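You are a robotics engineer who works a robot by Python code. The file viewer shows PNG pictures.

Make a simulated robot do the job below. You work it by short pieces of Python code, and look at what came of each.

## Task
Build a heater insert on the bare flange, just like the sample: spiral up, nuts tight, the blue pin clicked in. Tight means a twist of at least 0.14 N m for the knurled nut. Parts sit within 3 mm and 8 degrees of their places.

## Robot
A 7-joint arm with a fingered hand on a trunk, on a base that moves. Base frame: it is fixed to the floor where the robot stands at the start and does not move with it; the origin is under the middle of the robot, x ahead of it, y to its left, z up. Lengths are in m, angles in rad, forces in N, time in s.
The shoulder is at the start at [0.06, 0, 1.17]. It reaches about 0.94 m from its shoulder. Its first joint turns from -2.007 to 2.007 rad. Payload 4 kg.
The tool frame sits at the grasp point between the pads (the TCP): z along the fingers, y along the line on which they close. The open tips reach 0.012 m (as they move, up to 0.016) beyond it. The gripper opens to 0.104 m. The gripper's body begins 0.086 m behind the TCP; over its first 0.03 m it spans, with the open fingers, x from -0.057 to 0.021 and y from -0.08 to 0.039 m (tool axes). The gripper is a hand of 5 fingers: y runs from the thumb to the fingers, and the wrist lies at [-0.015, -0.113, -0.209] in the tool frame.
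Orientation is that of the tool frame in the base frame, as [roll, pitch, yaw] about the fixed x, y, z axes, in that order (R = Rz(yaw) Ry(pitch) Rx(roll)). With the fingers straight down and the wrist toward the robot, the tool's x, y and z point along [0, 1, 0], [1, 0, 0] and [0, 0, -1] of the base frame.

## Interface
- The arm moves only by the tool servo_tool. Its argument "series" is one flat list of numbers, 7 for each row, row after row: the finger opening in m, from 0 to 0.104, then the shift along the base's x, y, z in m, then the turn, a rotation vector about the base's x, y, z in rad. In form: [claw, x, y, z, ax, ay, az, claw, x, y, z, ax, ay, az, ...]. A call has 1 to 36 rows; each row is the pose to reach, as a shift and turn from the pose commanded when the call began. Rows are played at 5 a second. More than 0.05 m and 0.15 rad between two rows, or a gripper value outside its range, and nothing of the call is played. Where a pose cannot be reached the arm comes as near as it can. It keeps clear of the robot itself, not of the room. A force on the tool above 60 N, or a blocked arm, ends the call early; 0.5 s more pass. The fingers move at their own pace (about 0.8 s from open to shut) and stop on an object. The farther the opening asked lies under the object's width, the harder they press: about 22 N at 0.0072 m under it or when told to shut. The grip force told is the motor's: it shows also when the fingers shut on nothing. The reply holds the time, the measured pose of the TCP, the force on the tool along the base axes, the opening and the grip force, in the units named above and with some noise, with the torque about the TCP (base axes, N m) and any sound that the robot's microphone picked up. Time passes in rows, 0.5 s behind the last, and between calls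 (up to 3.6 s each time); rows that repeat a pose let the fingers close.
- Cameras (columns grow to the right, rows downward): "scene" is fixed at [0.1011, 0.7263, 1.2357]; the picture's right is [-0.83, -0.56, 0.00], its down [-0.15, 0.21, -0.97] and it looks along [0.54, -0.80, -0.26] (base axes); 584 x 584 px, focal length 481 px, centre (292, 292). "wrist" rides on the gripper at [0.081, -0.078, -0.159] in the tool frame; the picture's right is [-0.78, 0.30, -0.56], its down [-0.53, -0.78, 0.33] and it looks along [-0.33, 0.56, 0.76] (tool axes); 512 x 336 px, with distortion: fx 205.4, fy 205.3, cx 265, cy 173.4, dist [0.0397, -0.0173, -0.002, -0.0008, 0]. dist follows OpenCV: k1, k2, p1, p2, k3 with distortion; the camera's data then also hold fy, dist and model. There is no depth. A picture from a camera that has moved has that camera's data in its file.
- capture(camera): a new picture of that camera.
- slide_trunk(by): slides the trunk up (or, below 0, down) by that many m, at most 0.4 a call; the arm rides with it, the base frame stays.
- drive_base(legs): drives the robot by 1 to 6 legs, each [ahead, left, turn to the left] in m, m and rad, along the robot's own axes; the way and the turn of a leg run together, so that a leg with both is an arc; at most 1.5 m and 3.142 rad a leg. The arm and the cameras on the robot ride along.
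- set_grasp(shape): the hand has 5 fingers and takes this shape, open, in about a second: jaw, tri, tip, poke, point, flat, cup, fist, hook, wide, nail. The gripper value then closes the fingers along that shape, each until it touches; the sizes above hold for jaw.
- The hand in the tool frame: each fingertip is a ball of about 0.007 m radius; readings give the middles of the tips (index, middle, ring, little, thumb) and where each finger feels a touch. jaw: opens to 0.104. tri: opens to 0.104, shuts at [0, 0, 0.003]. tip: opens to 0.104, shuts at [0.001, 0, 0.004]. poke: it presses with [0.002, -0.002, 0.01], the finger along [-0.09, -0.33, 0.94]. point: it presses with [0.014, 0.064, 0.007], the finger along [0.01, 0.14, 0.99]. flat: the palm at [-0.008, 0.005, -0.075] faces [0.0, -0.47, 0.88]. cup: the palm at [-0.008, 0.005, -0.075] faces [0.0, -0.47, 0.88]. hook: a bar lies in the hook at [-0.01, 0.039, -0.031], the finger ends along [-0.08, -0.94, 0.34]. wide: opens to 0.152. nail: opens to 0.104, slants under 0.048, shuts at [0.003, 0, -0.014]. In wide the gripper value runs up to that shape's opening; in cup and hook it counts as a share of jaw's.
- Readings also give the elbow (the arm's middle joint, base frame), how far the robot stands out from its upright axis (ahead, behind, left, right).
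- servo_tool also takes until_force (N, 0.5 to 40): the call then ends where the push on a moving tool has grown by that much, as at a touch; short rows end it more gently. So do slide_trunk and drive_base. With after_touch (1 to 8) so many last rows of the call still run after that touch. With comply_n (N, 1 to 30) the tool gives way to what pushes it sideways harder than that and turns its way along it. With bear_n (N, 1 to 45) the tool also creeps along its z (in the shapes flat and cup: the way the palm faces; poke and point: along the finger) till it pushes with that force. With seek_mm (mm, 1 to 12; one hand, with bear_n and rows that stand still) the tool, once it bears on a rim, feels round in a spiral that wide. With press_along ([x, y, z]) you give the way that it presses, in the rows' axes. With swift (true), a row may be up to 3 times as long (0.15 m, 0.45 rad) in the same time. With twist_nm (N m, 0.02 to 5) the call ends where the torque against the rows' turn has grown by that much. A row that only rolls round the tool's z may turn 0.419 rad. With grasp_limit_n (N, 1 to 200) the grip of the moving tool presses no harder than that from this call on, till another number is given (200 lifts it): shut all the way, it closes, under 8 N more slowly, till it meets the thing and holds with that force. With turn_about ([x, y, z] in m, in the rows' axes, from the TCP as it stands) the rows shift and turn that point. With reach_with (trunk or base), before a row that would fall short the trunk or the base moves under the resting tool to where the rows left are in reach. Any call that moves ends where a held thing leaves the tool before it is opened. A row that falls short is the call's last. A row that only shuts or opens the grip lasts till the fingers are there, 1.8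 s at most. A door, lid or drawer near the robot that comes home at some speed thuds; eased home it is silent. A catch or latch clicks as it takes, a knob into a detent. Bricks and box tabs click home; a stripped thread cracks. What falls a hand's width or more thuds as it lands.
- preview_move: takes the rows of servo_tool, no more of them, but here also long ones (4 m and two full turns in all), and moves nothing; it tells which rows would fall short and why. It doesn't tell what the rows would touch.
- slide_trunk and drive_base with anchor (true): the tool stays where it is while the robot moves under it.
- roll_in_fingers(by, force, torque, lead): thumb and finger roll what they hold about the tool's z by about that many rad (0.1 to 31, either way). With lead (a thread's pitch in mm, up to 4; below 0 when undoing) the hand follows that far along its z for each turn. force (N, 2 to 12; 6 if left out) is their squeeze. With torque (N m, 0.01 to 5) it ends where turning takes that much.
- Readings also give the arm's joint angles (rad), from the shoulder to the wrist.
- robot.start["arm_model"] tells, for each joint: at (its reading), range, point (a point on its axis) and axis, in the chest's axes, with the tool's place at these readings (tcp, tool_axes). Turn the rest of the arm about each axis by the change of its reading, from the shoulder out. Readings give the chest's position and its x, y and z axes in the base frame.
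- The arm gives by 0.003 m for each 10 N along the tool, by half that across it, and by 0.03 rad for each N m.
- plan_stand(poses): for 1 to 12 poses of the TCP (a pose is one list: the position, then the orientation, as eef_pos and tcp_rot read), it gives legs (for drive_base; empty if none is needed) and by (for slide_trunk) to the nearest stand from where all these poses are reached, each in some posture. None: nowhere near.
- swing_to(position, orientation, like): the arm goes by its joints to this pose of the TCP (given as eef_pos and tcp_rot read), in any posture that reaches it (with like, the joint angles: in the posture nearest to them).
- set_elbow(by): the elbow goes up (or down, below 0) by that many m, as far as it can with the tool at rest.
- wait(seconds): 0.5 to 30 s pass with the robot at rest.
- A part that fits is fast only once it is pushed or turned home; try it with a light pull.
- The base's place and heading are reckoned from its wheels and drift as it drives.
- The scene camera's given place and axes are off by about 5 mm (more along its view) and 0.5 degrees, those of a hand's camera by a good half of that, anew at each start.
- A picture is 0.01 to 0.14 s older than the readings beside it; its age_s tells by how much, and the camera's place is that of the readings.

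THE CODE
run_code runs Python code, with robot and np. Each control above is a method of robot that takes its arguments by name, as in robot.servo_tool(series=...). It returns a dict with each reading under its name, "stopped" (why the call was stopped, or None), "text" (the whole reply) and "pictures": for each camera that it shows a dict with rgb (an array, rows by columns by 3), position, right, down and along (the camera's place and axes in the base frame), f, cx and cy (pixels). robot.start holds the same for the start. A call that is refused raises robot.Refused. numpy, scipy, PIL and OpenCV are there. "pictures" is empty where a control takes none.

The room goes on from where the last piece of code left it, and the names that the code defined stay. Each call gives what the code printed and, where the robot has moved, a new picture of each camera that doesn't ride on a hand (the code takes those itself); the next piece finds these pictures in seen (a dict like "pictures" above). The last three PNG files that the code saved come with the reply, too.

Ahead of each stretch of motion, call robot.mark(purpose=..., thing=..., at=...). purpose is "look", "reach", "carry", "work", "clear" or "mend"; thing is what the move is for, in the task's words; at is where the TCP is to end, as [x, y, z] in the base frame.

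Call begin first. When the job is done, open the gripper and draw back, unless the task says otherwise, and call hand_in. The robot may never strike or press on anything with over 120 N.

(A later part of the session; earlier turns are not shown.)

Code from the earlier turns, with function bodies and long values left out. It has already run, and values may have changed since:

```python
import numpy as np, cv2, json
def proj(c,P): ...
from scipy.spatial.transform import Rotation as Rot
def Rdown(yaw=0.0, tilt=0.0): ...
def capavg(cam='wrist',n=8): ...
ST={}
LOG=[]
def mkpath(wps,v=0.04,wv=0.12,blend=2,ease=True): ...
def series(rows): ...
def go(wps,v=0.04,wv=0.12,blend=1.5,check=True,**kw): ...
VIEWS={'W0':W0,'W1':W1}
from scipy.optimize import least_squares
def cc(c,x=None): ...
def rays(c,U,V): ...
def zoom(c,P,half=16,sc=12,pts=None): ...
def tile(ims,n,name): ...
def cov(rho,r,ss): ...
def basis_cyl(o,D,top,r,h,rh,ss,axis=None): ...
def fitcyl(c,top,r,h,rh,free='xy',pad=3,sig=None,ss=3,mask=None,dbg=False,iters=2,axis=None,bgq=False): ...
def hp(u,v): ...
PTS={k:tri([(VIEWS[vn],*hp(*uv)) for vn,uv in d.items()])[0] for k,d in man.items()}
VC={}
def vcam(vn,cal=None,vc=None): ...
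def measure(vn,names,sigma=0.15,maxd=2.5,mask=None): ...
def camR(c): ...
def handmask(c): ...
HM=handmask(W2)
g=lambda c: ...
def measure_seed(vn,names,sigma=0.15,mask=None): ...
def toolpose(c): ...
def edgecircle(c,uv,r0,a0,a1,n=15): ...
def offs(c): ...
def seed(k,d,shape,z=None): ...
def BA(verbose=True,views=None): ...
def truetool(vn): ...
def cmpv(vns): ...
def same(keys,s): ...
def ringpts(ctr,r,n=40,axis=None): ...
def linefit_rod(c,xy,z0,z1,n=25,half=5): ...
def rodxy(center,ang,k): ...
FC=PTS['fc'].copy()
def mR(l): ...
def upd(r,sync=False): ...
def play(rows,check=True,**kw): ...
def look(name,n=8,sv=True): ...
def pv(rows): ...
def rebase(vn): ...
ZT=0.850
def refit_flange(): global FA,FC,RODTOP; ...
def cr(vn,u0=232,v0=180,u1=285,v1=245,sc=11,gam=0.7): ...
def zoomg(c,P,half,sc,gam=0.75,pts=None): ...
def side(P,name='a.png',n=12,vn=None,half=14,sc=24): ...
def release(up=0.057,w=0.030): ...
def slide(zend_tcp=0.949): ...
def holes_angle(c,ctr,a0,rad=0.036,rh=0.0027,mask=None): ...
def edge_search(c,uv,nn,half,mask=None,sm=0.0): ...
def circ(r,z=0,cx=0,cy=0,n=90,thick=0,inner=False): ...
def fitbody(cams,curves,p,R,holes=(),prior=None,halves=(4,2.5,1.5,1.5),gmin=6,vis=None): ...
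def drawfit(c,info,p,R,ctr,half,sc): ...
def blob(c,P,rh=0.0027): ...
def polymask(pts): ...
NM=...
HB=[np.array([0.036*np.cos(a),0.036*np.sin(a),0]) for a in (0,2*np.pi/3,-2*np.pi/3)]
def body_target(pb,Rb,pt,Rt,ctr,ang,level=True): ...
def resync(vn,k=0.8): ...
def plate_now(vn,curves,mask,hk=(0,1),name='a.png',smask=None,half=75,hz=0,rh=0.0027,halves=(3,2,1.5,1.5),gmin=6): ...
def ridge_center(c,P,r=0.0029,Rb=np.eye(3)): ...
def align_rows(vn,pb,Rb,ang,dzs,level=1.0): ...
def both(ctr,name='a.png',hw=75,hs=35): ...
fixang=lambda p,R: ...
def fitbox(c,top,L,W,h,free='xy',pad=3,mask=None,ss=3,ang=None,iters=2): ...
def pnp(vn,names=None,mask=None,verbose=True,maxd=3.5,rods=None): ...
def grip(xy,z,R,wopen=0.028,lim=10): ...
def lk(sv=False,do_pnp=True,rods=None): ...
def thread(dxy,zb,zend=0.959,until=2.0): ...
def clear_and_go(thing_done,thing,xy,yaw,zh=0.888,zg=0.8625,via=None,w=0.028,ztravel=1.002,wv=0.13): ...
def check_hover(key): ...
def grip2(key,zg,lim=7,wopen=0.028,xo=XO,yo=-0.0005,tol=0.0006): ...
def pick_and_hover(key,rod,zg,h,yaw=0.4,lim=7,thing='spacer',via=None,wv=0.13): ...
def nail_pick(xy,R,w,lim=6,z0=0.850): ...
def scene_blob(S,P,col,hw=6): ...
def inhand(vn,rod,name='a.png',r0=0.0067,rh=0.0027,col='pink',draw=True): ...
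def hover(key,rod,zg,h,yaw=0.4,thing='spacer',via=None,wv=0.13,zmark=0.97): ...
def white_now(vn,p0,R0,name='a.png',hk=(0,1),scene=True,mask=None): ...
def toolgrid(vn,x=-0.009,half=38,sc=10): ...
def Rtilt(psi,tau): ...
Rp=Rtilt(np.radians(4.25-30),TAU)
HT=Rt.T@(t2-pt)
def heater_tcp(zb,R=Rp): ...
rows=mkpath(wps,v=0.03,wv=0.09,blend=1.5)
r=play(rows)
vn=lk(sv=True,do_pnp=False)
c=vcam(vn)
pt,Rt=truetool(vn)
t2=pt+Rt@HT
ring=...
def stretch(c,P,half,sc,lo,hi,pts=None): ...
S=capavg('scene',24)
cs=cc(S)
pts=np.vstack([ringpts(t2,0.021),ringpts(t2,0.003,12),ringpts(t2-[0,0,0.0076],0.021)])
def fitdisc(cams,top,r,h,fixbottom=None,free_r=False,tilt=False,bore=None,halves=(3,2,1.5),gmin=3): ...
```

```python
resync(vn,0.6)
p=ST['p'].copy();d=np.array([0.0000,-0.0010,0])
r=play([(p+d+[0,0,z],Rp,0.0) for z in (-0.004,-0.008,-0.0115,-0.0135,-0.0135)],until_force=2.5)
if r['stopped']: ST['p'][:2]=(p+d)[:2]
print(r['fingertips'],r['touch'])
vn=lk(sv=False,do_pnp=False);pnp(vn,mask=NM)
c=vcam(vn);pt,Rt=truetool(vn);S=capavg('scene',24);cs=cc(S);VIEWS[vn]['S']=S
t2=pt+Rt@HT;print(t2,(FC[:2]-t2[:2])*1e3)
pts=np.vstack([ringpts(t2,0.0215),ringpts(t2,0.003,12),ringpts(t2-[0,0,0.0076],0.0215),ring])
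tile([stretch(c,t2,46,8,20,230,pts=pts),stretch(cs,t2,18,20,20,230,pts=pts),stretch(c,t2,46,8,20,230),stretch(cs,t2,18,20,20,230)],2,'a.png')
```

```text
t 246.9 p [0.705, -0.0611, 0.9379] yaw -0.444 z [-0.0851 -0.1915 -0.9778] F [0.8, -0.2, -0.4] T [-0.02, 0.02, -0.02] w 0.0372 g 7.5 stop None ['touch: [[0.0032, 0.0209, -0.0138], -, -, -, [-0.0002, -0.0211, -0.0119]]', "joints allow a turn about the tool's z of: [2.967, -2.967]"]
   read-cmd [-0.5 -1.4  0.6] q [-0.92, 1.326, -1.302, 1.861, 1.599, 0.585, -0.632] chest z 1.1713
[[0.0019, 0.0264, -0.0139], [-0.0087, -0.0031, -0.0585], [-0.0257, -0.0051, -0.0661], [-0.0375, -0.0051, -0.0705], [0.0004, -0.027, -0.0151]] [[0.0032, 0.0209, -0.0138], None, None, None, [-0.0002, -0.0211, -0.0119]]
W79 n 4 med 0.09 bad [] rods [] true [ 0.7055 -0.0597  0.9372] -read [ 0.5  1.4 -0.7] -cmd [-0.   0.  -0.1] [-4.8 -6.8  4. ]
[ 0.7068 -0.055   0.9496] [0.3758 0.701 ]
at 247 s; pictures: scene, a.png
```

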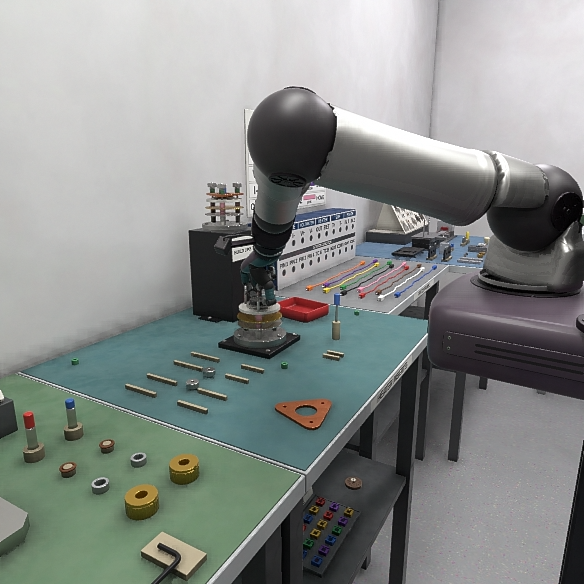

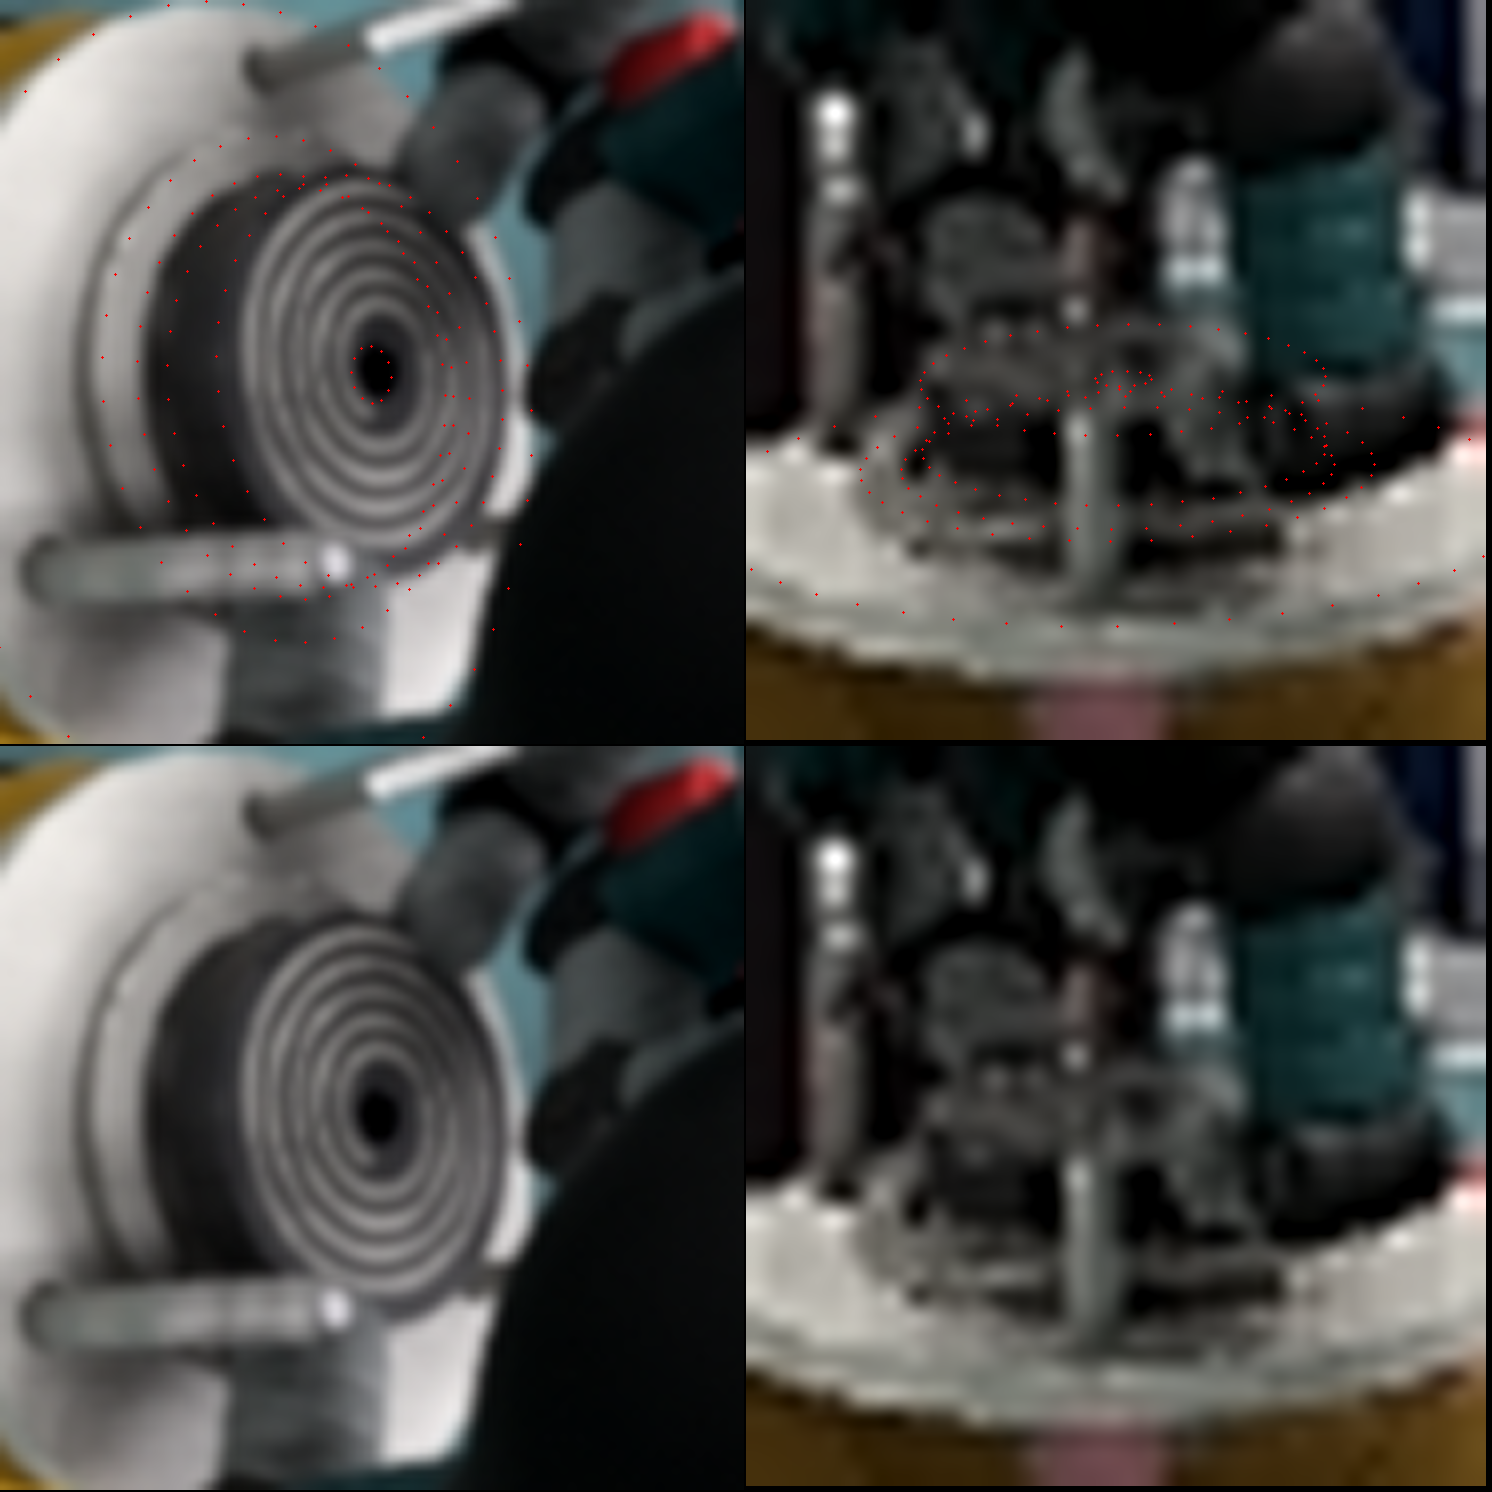

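```python
p=ST['p'].copy();d=np.array([0.0001,0.0003,0])
r=play([(p+d+[0,0,-0.0012*k],Rp,0.0) for k in range(1,7)],until_force=1.5)
if r['stopped']: ST['p'][:2]=(p+d)[:2]
print(r['fingertips'],r['touch'])
vn=lk(sv=False,do_pnp=False);pnp(vn,mask=NM)
c=vcam(vn);pt,Rt=truetool(vn);S=capavg('scene',16);cs=cc(S);VIEWS[vn]['S']=S
t2=pt+Rt@HT;print(t2,(FC[:2]-t2[:2])*1e3)
pts=np.vstack([ringpts(t2,0.0215),ringpts(t2,0.003,12),ringpts(t2-[0,0,0.0076],0.0215),ring])
tile([stretch(c,t2,46,8,20,230,pts=pts),stretch(cs,t2,18,20,20,230,pts=pts)],2,'a.png')
```

```text
t 248.4 p [0.7049, -0.06, 0.9348] yaw -0.445 z [-0.0845 -0.1917 -0.9778] F [-1.5, -0.2, 1.5] T [-0.03, -0.03, 0.01] w 0.035 g 8.2 stop stopped in row 5: the force on the tool changed by as much as was asked; the commanded pose now lies on the row's line, as far along as the tool got ['touch: [[0.0003, 0.0209, -0.0077], -, -, -, [-0.0016, -0.0215, -0.0084]]', "joints allow a turn about the tool's z of: [2.967, -3.84]", "stopped in row 5: the force on the tool changed by as much as was asked; the commanded pose now lies on the row's line, as far along as the tool got"]
   read-cmd [0. 0. 0.] q [-0.918, 1.328, -1.295, 1.862, 1.606, 0.578, -0.635] chest z 1.1713
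[[0.0016, 0.0247, -0.0125], [-0.0087, -0.0031, -0.0585], [-0.0253, -0.004, -0.0659], [-0.0359, -0.006, -0.0712], [0.0005, -0.0259, -0.0151]] [[0.0003, 0.0209, -0.0077], None, None, None, [-0.0016, -0.0215, -0.0084]]
W80 n 5 med 0.10 bad [] rods [] true [ 0.7052 -0.0599  0.9346] -read [ 0.3  0.1 -0.2] -cmd [-0.4 -0.5 -0.2] [-3.2 -8.   3.5]
[ 0.7064 -0.0553  0.947 ] [0.7257 0.9118]
at 248 s; pictures: scene, a.png
```

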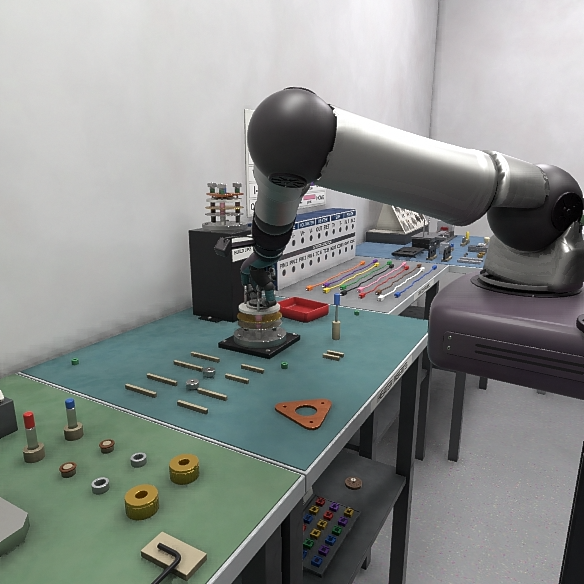

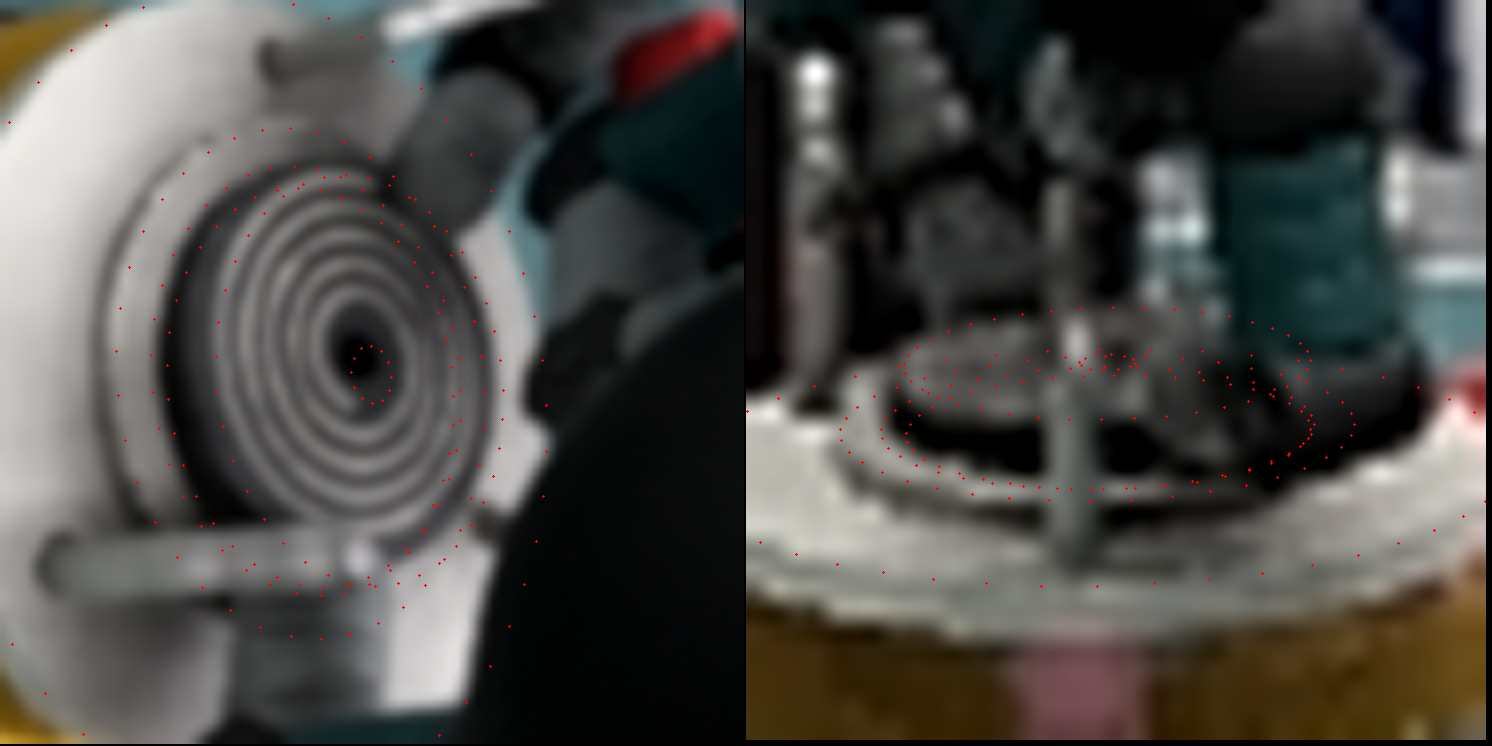

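```python
for l in LOG:
    if l.get('shape')=='nail' and l['time_s']<215: print(l['time_s'],l['eef_pos'],l['wrist_force'],l['wrist_torque'],l['gripper_width'],l['grasp_force'],l.get('touch'))
O0=np.array([0.466,0.145,0.854])
ims=[];names=[]
for k,c_ in VIEWS.items():
    if c_.get('dist') is None: continue
    cv=vcam(k);d=O0-cv['position'];uv=proj(cv,O0)[0]
    if d@cv['along']>0.5*np.linalg.norm(d) and 0<uv[0]<512 and 0<uv[1]<336: print(k,uv.round(),round(float(np.linalg.norm(d)),3),k in VC)
```

```text
62.3 [0.5558, -0.2867, 0.9495] [0.6, -0.2, -0.6] [-0.01, -0.01, -0.01] 0.0991 0.0 None
63.8 [0.5559, -0.2872, 0.8852] [0.1, -0.2, 0.0] [0.0, -0.01, -0.02] 0.0539 0.9 None
65.3 [0.5547, -0.2872, 0.8556] [0.0, 0.7, 0.7] [0.01, 0.01, -0.02] 0.0449 0.0 None
67.8 [0.5557, -0.2859, 0.8445] [-1.3, 0.1, 0.1] [-0.01, 0.0, 0.03] 0.0467 0.0 [None, None, None, None, [-0.0031, -0.0258, -0.0059]]
69.9 [0.5553, -0.2862, 0.8447] [-0.4, 0.9, 3.5] [0.02, 0.01, 0.05] 0.0285 6.2 [[0.0013, 0.0172, -0.0066], None, None, None, [0.0046, -0.0198, -0.0071]]
71.5 [0.5547, -0.2862, 0.8756] [0.2, 0.1, -1.2] [-0.03, -0.04, 0.05] 0.0285 6.0 [[0.0002, 0.0169, -0.0078], None, None, None, [0.0027, -0.019, -0.007]]
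76.4 [0.7351, -0.068, 0.9766] [-1.1, 0.7, -1.2] [-0.03, -0.04, 0.01] 0.0284 5.7 [[0.0001, 0.0164, -0.0073], None, None, None, [0.0037, -0.0192, -0.0071]]
78.7 [0.7346, -0.068, 0.9663] [-0.3, 0.3, -0.9] [-0.03, -0.01, 0.02] 0.0281 6.2 [[-0.0002, 0.0168, -0.0068], None, None, None, [0.002, -0.0192, -0.0072]]
80.8 [0.7356, -0.0683, 0.9489] [-1.5, -1.4, -0.6] [0.0, 0.02, 0.0] 0.0282 5.6 [[-0.0008, 0.0169, -0.0068], None, None, None, [0.0036, -0.0191, -0.0069]]
82.2 [0.7354, -0.0682, 0.9492] [-0.3, -0.6, 0.1] [-0.06, -0.02, 0.01] 0.0206 6.4 None
84.5 [0.7601, -0.0404, 1.0145] [-0.2, 0.1, 0.1] [-0.01, 0.03, -0.02] 0.05 0.1 None
138.5 [0.9013, 0.15, 0.9288] [-0.5, -0.1, 0.1] [0.0, 0.0, 0.0] 0.096 0.0 None
140.8 [0.9013, 0.1497, 0.8708] [-1.1, -0.5, -0.3] [0.02, 0.02, 0.01] 0.0437 0.0 None
142.0 [0.9033, 0.1475, 0.8493] [-0.7, 0.1, 0.1] [-0.03, -0.01, 0.01] 0.0441 0.1 None
143.8 [0.9026, 0.1478, 0.8441] [0.1, -0.7, 1.3] [0.01, -0.02, -0.01] 0.0443 0.0 [[0.0054, 0.0265, -0.0061], None, None, None, None]
146.0 [0.9029, 0.1475, 0.8437] [-0.2, -0.8, 2.6] [0.0, -0.02, -0.01] 0.0297 5.9 [[0.0014, 0.0175, -0.0084], None, None, None, [0.0023, -0.0186, -0.0082]]
147.6 [0.9017, 0.1478, 0.8769] [-0.2, 0.2, -1.0] [0.0, -0.02, 0.01] 0.0295 6.6 [[0.0028, 0.0172, -0.0081], None, None, None, [0.0033, -0.0189, -0.0073]]
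151.5 [0.7343, -0.0691, 0.9794] [-0.2, -0.2, -0.9] [-0.02, -0.04, -0.02] 0.0284 6.3 [[0.0018, 0.0167, -0.007], None, None, None, [0.0015, -0.0177, -0.006]]
154.6 [0.735, -0.0686, 0.9531] [0.1, 0.7, -1.3] [-0.02, 0.02, 0.03] 0.0282 6.0 [[0.0003, 0.017, -0.0073], None, None, None, [0.0019, -0.0187, -0.0066]]
156.2 [0.7332, -0.0687, 0.9557] [-0.4, -0.4, 0.1] [0.01, -0.01, 0.03] 0.0414 0.0 None
158.8 [0.7091, 0.0407, 1.0101] [0.3, 0.1, 0.2] [0.0, -0.01, 0.01] 0.0697 0.0 None
W0 [ 7. 26.] 0.664 True
W56 [180.  18.] 0.337 True
W64 [ 27. 251.] 0.198 True
W65 [  9. 249.] 0.169 True
W66 [ 15. 250.] 0.177 True
W67 [  3. 253.] 0.166 True
W68 [  1. 255.] 0.166 True
W69 [  8. 255.] 0.174 True
W70 [ 12. 253.] 0.179 True
W71 [ 12. 253.] 0.179 True
at 248 s; pictures: none, as the robot has not moved
```

```python
def tri_curves(a=0.031,rc=0.011,rh=0.017,th=0.004,n=22):
    P=[];N=[];d=2*(a-rc)
    for k in range(3):
        t=2*np.pi*k/3;c0=d*np.array([np.cos(t),np.sin(t)]);c1=d*np.array([np.cos(t+2*np.pi/3),np.sin(t+2*np.pi/3)])
        for u in np.linspace(t-np.pi/3,t+np.pi/3,9)[1:-1]: nn=np.array([np.cos(u),np.sin(u)]);P.append(c0+rc*nn);N.append(nn)
        nn=np.array([np.cos(t+np.pi/3),np.sin(t+np.pi/3)])
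        for u in np.linspace(0,1,n): P.append(c0+(c1-c0)*u+rc*nn);N.append(nn)
    P=np.c_[np.array(P),np.zeros(len(P))];N=np.c_[np.array(N),np.zeros(len(N))]
    return [dict(P=P,N=N,thick=th),circ(rh,0,n=48,thick=th,inner=True)]
OC=tri_curves()
R0=Rot.from_euler('z',np.radians(10)).as_matrix()
def opts(p,R,OC=None):
    OC=OC or globals()['OC']
    return np.vstack([OC[0]['P']@R.T+p,OC[1]['P']@R.T+p,np.array([R@b+p for b in HB])])
pts=opts(O0,R0)
Sx=cc(VIEWS['W72']['S'])
tile([zoomg(vcam('W64'),O0+[0.01,-0.02,0],70,5,pts=pts),zoomg(vcam('W56'),O0,44,8,pts=pts),zoomg(Sx,O0,36,10,pts=pts)],2,'a.png')
```

```text
at 248 s; pictures: a.png
```

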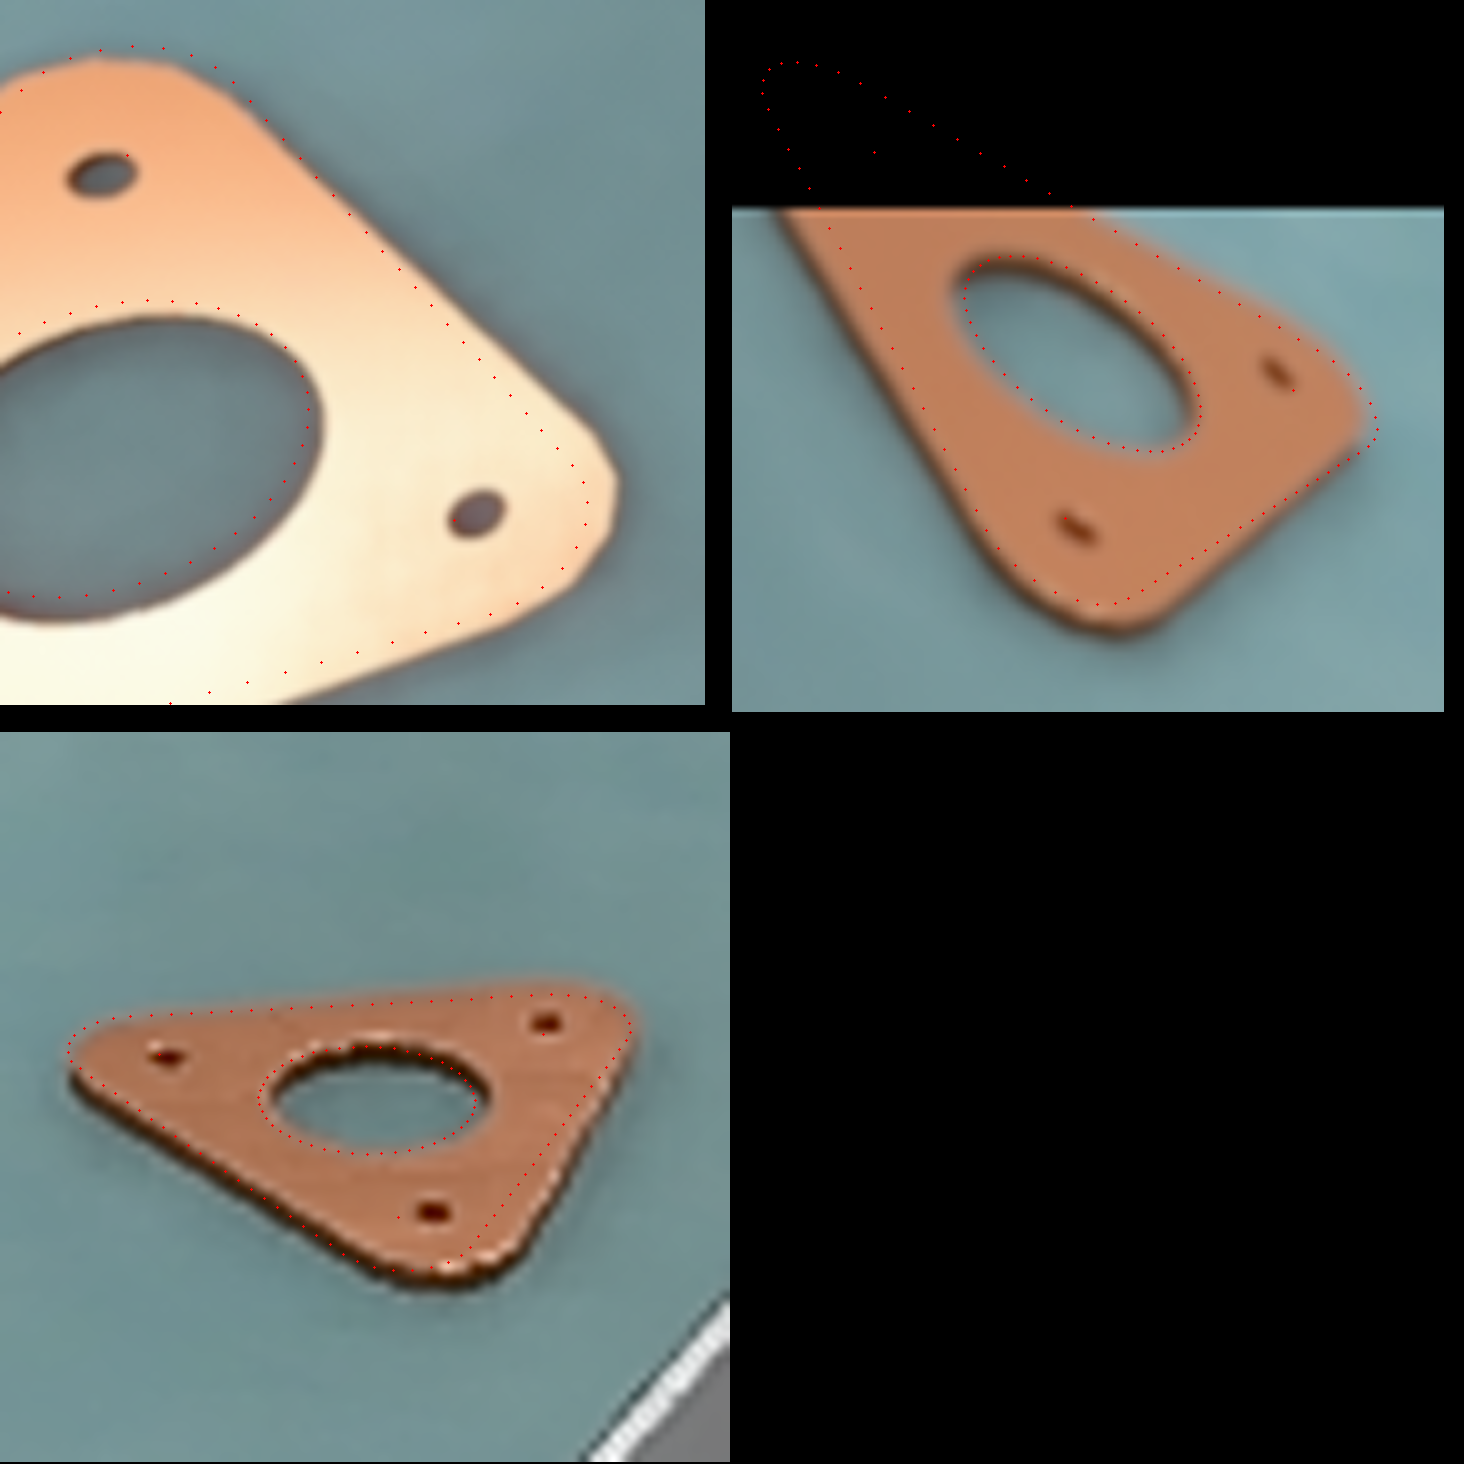

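```python
def fit_tri(cams,x0,free=(0,1,3,4,5,6,7),halves=(5,3,2,1.5,1.5),holes=True):
    # x: cx,cy,ztop,yaw,a,rc,rh,th
    x=np.array(x0,float)
    def world(x):
        cu=tri_curves(x[4],x[5],x[6],x[7]);R=Rot.from_euler('z',x[3]).as_matrix()
        return np.vstack([q['P'] for q in cu])@R.T+x[:3],np.vstack([q['N'] for q in cu])@R.T,R
    for it,half in enumerate(halves):
        Pw,Nw,R=world(x);data=[];hs=[]
        for c,mask,wt in cams:
            v=c['position']-Pw;low=(Nw*v).sum(1)>0;P=Pw-np.where(low,x[7],0)[:,None]*[0,0,1.]
            uv=proj(c,P);T=np.cross([0,0,1.],Nw);tt=proj(c,P+1e-4*T)-uv;tt/=np.linalg.norm(tt,axis=1)[:,None];nn=np.c_[-tt[:,1],tt[:,0]]
            off,st,ok=edge_search(c,uv,nn,half if c.get('dist') is not None else max(1.25,0.6*half),mask);ok&=st>6
            if c.get('dist') is None: ok&=~low
            data.append((c,ok,low,(uv+off[:,None]*nn)[ok],nn[ok],wt))
            if holes and it>=2 and c.get('dist') is not None:
                for k in range(3):
                    q=proj(c,R@HB[k]+x[:3])[0]
                    if 10<q[0]<502 and 10<q[1]<326 and mask[int(q[1]),int(q[0])]: hs.append((c,k,blob(c,R@HB[k]+x[:3],0.0028)[0]))
        fr=list(free if it>0 else [f for f in free if f<4])
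        def F(y):
            xx=x.copy();xx[fr]=y;Pw,Nw,R=world(xx)
            res=[((proj(c,(Pw-np.where(low,xx[7],0)[:,None]*[0,0,1.])[ok])-U)*nn).sum(1)*wt/0.25 for c,ok,low,U,nn,wt in data]
            res+=[(proj(c,R@HB[k]+xx[:3])[0]-uv)/0.1 for c,k,uv in hs]
            if 7 in fr and 2 in fr: res.append([(xx[2]-xx[7]-ZT)/3e-4])
            return np.concatenate(res)
        s=least_squares(F,x[fr],x_scale=1e-3,loss='cauchy',f_scale=1.5*half);x[fr]=s.x
    print('med',np.median(np.abs(s.fun))*0.25,len(s.fun),[(k,(proj(c,world(x)[2]@HB[k]+x[:3])[0]-uv).round(2)) for c,k,uv in hs])
    return x
xo=fit_tri([(vcam('W64'),HM,1),(vcam('W71'),HM,1),(vcam('W56'),HM,1),(Sx,None,1)],[0.4635,0.144,0.854,np.radians(14),0.032,0.014,0.017,0.004],free=range(8))
print(xo,np.degrees(xo[3]))
OC=tri_curves(*xo[4:8]);R0=Rot.from_euler('z',xo[3]).as_matrix();O0=xo[:3].copy();pts=opts(O0,R0)
tile([zoomg(vcam('W64'),O0+[0.01,-0.02,0],70,5,pts=pts),zoomg(vcam('W56'),O0,44,8,pts=pts),zoomg(Sx,O0,36,10,pts=pts)],2,'a.png')
```

```text
med 0.14972571427457318 231 [(0, array([0.47, 0.1 ])), (2, array([ 0.19, -0.17])), (2, array([ 1.52, -1.36])), (0, array([-0.15, -0.09])), (2, array([-0.21, -0.16]))]
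[0.4637 0.1436 0.8548 0.2559 0.0327 0.0141 0.0175 0.0004] 14.664628723958556
at 248 s; pictures: a.png
```

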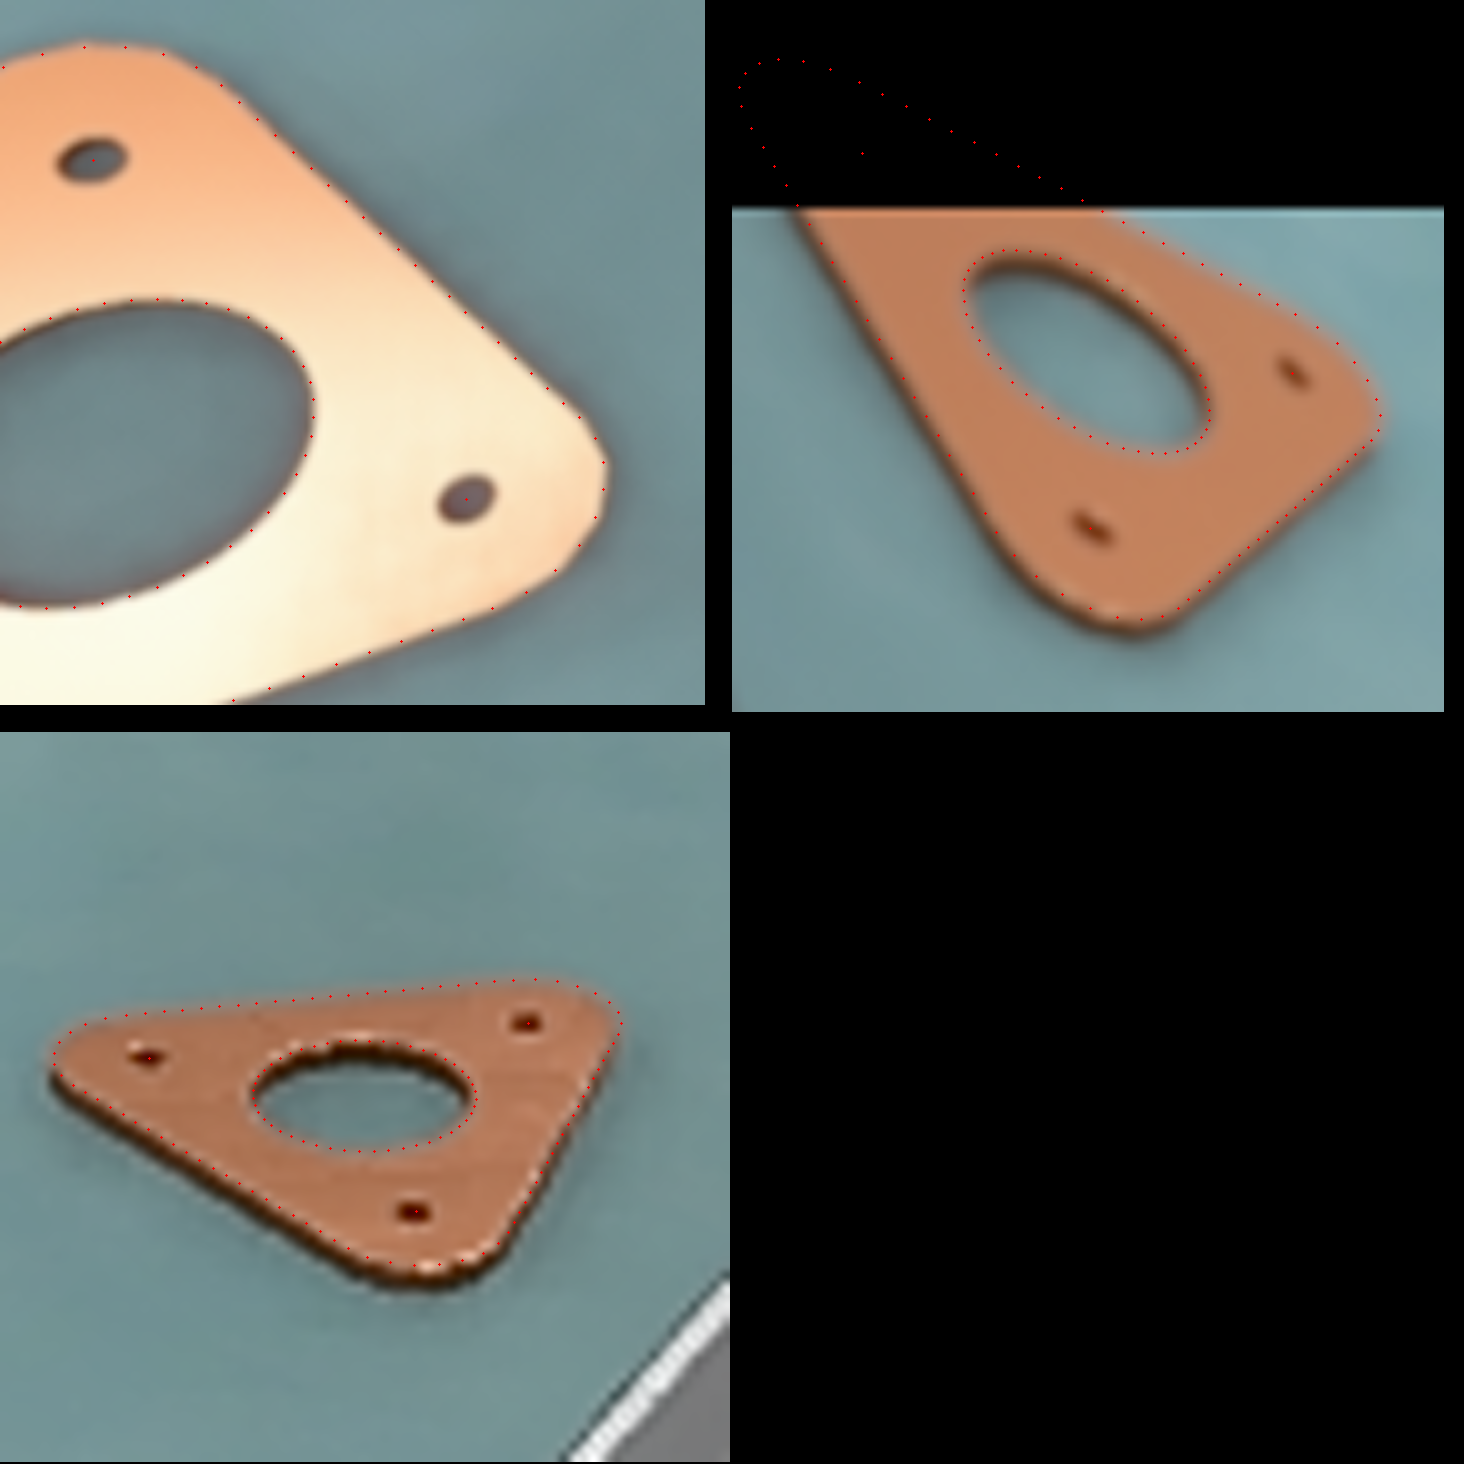

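```python
OC=tri_curves(0.0327,0.0141,0.0175,0.0)
yo=xo[3];Ro=Rdown(yo);u=np.array([np.cos(yo),np.sin(yo)])
BN=np.array([0.0015,-0.0005,0])
po=np.r_[O0[:2]+0.0344*u-(Ro@BN)[:2],0.844];print(po)
p=ST['p'].copy()
rows1=[(p+[0,0,0.0008],Rp,0.046),(p+[0,0,0.003],Rp,0.046)]
st=dict(ST);ST.update(p=rows1[-1][0],w=0.046)
rows2=mkpath([(np.r_[p[:2],0.994],Rp,0.046,0.02),(np.r_[0.60,0.045,0.99],Rtilt(-0.05,0.08),0.044),(po+[0,0,0.06],Ro,0.044),(po+[0,0,0.026],Ro,0.044,0.02),(po+[0,0,0.026],Ro,0.044)],v=0.04,wv=0.12)
ST.update(st)
pv(rows1+rows2+[(po,Ro,0.044)])
for r_ in rows2: print(r_[0].round(4))
```

```text
[0.4978 0.151  0.844 ]
18 every row is in reach
fingertips at the last pose, as now bent (base frame): [[0.521, 0.159, 0.857], [0.496, 0.141, 0.903], [0.5, 0.124, 0.91], [0.5, 0.114, 0.915], [0.472, 0.144, 0.859]]
[ 0.7056 -0.0594  0.9432]
[ 0.7056 -0.0594  0.9573]
[ 0.7052 -0.0589  0.9766]
[ 0.6956 -0.0495  0.9892]
[ 0.6738 -0.0279  0.9928]
[ 0.6458 -0.0002  0.9917]
[0.618  0.0273 0.9896]
[0.5919 0.0536 0.9802]
[0.5677 0.0785 0.9628]
[0.544  0.103  0.9429]
[0.5206 0.1274 0.923 ]
[0.504  0.1445 0.9032]
[0.4978 0.151  0.8843]
[0.4978 0.151  0.8729]
[0.4978 0.151  0.87  ]
at 248 s; pictures: scene
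```

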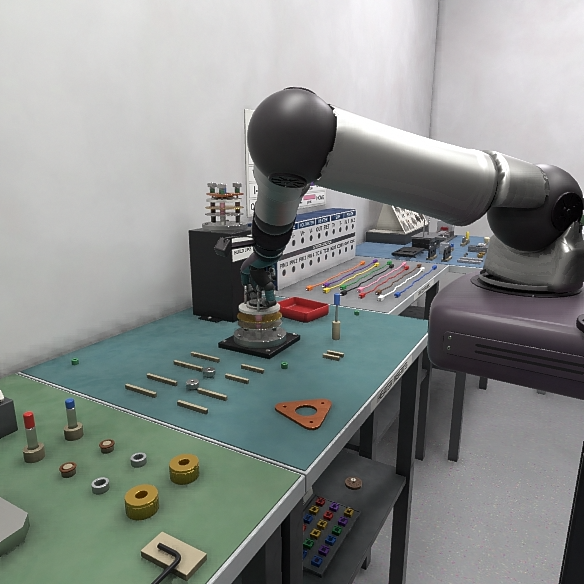

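```python
robot.mark(purpose='clear',thing='heater',at=[float(p[0]),float(p[1]),0.994])
play(rows1)
robot.mark(purpose='reach',thing='orange triangle plate',at=[float(x) for x in po])
rows2=[(a,b,0.046 if k<4 else 0.040) for k,(a,b,w_) in enumerate(rows2)]
r=play(rows2)
vn=lk(sv=True,do_pnp=False);pnp(vn,mask=NM)
S=capavg('scene',16);cs=cc(S);VIEWS[vn]['S']=S
t2=np.r_[FC[:2],0.9436]
pts=np.vstack([ringpts(t2,0.0215),ringpts(t2,0.003,12),ring])
tile([stretch(cs,t2,24,16,20,240,pts=pts),stretch(cs,t2,24,16,20,240)],2,'a.png')
```

```text
t 250.0 p [0.7048, -0.0595, 0.9384] yaw -0.445 z [-0.088  -0.1901 -0.9778] F [0.1, 0.8, -0.3] T [-0.03, -0.02, -0.04] w 0.0456 g 0.0 stop None ["joints allow a turn about the tool's z of: [2.967, -3.84]"]
   read-cmd [-0.8 -0.1  0.6] q [-0.922, 1.323, -1.3, 1.864, 1.597, 0.581, -0.632] chest z 1.1713
t 253.4 p [0.4982, 0.1489, 0.869] yaw 0.262 z [ 0.0047  0.0002 -1.    ] F [-0.1, 0.1, 0.3] T [0.0, -0.01, 0.01] w 0.0404 g 0.1 stop None ["joints allow a turn about the tool's z of: [5.76, -1.92]"]
   read-cmd [ 0.4 -2.1 -1. ] q [-1.566, 1.347, -1.038, 2.442, 2.613, 0.922, -1.585] chest z 1.1712
W81 n 2 med 0.42 bad ['D3'] rods [] true [0.4975 0.1499 0.8692] -read [-0.7  1.   0.2] -cmd [-0.3 -1.  -0.8] [ 0.8 -9.8  3.7]
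at 253 s; pictures: scene, w.png, a.png
```

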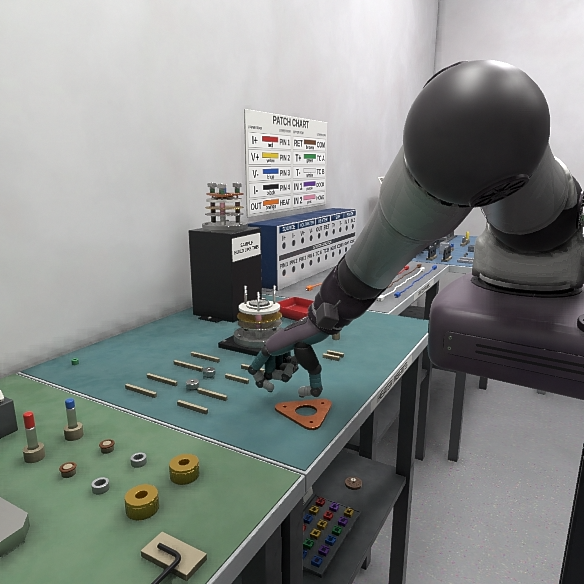

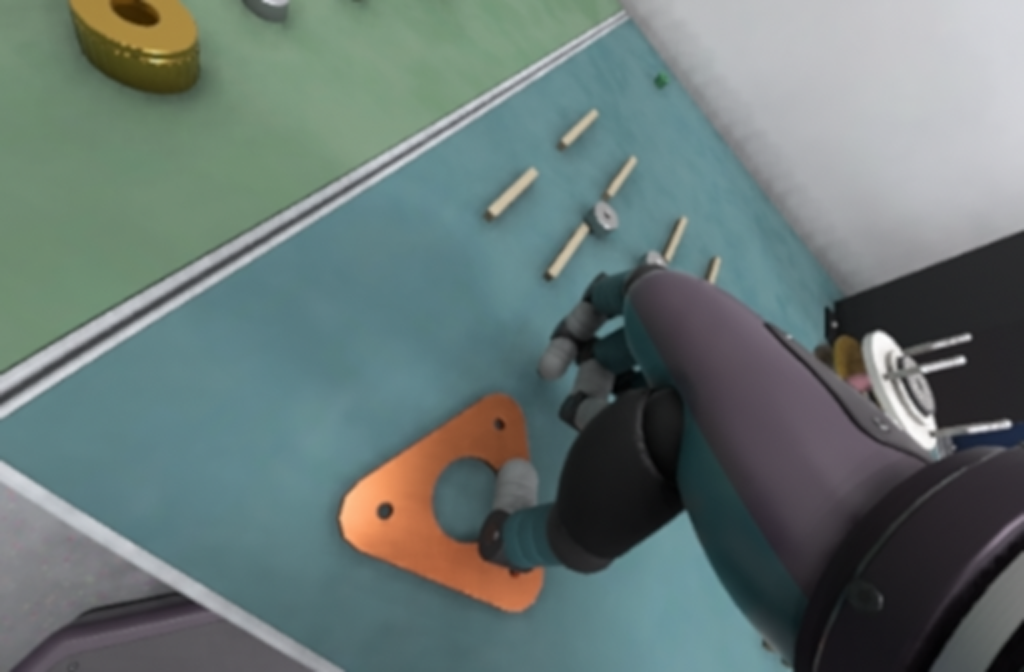

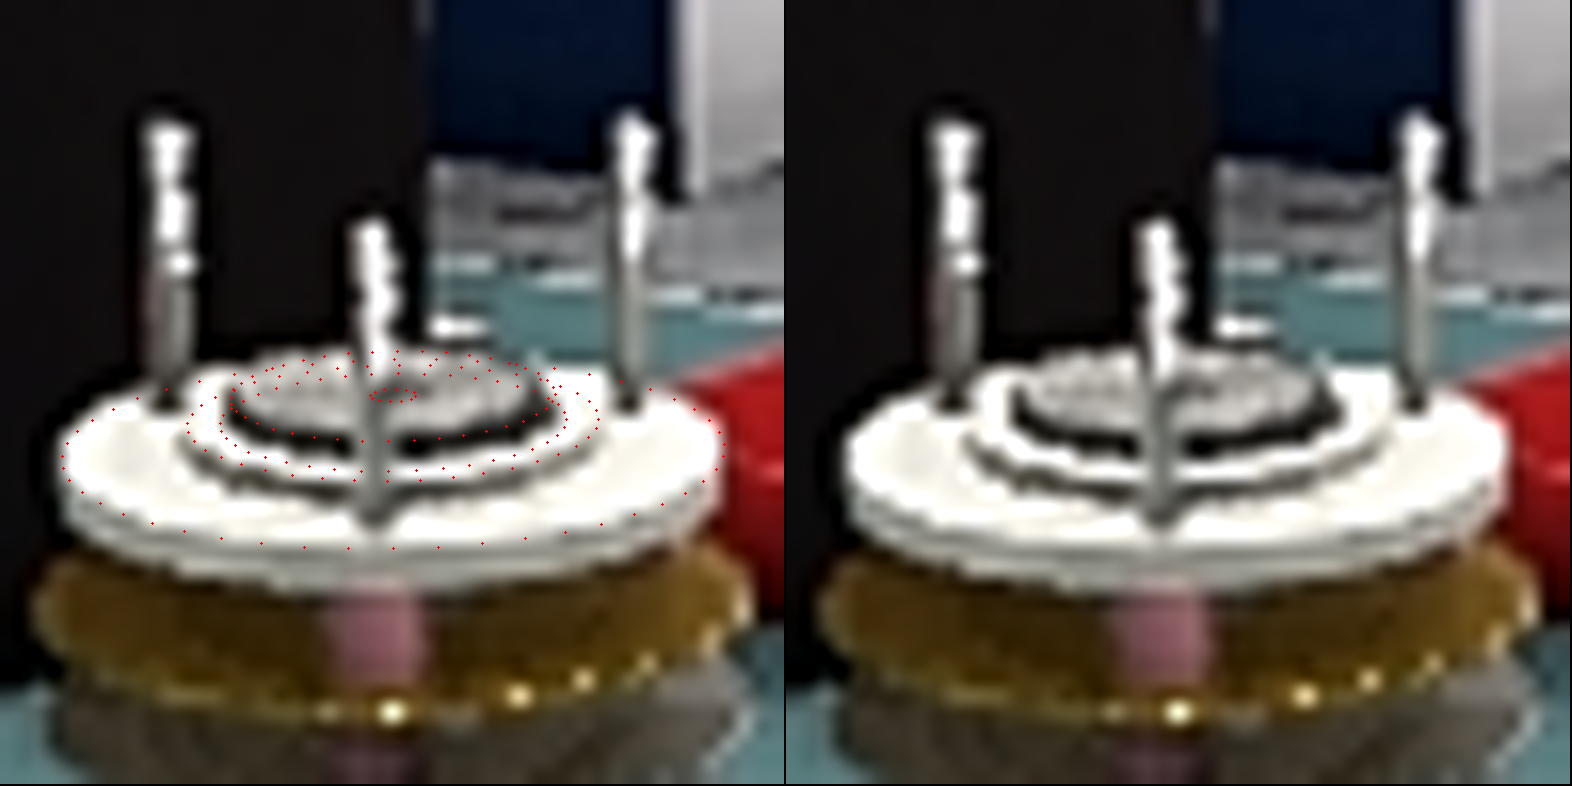

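```python
STACK=0.944
VC[vn]=np.zeros(6)
c=vcam(vn);pt,Rt=truetool(vn)
xo2=fit_tri([(c,NM,1)],np.r_[xo[:2],0.854,xo[3:7],0],free=(0,1,3,4,5,6),halves=(4,3,2,1.5,1.5))
print(xo2,np.degrees(xo2[3]),pt)
xo3=fit_tri([(c,NM,1)],xo2,free=(0,1,2,3,4,5,6),halves=(2,2,1.5,1.5))
print(xo3,np.degrees(xo3[3]))
R0=Rot.from_euler('z',xo2[3]).as_matrix();pts=opts(xo2[:3],R0,tri_curves(*xo2[4:8]))
tile([zoomg(c,xo2[:3],70,8,pts=pts)],1,'a.png')
print('pinch point in tool',Rt.T@(xo2[:3]+R0@[0.0344,0,0]-pt)*1e3, ST['r']['fingertips'])
```

```text
med 0.07323269570220772 93 [(0, array([-0.05,  0.07])), (1, array([ 0.02, -0.04])), (2, array([0.05, 0.57]))]
[0.4643 0.1439 0.854  0.254  0.0327 0.0139 0.0175 0.    ] 14.550502702093675 [0.4981 0.1499 0.8697]
med 0.07290207922034146 89 [(0, array([ -0.  , -31.87]))]
[0.4159 0.1946 0.9957 0.2541 0.0056 0.0024 0.003  0.    ] 14.560227748717057
pinch point in tool [ 2.6425  0.1544 15.6763] [[0.0011, 0.0269, -0.0149], [-0.0085, -0.0035, -0.0469], [-0.025, -0.0062, -0.0552], [-0.0366, -0.0086, -0.062], [0.0011, -0.0279, -0.015]]
at 253 s; pictures: a.png
```

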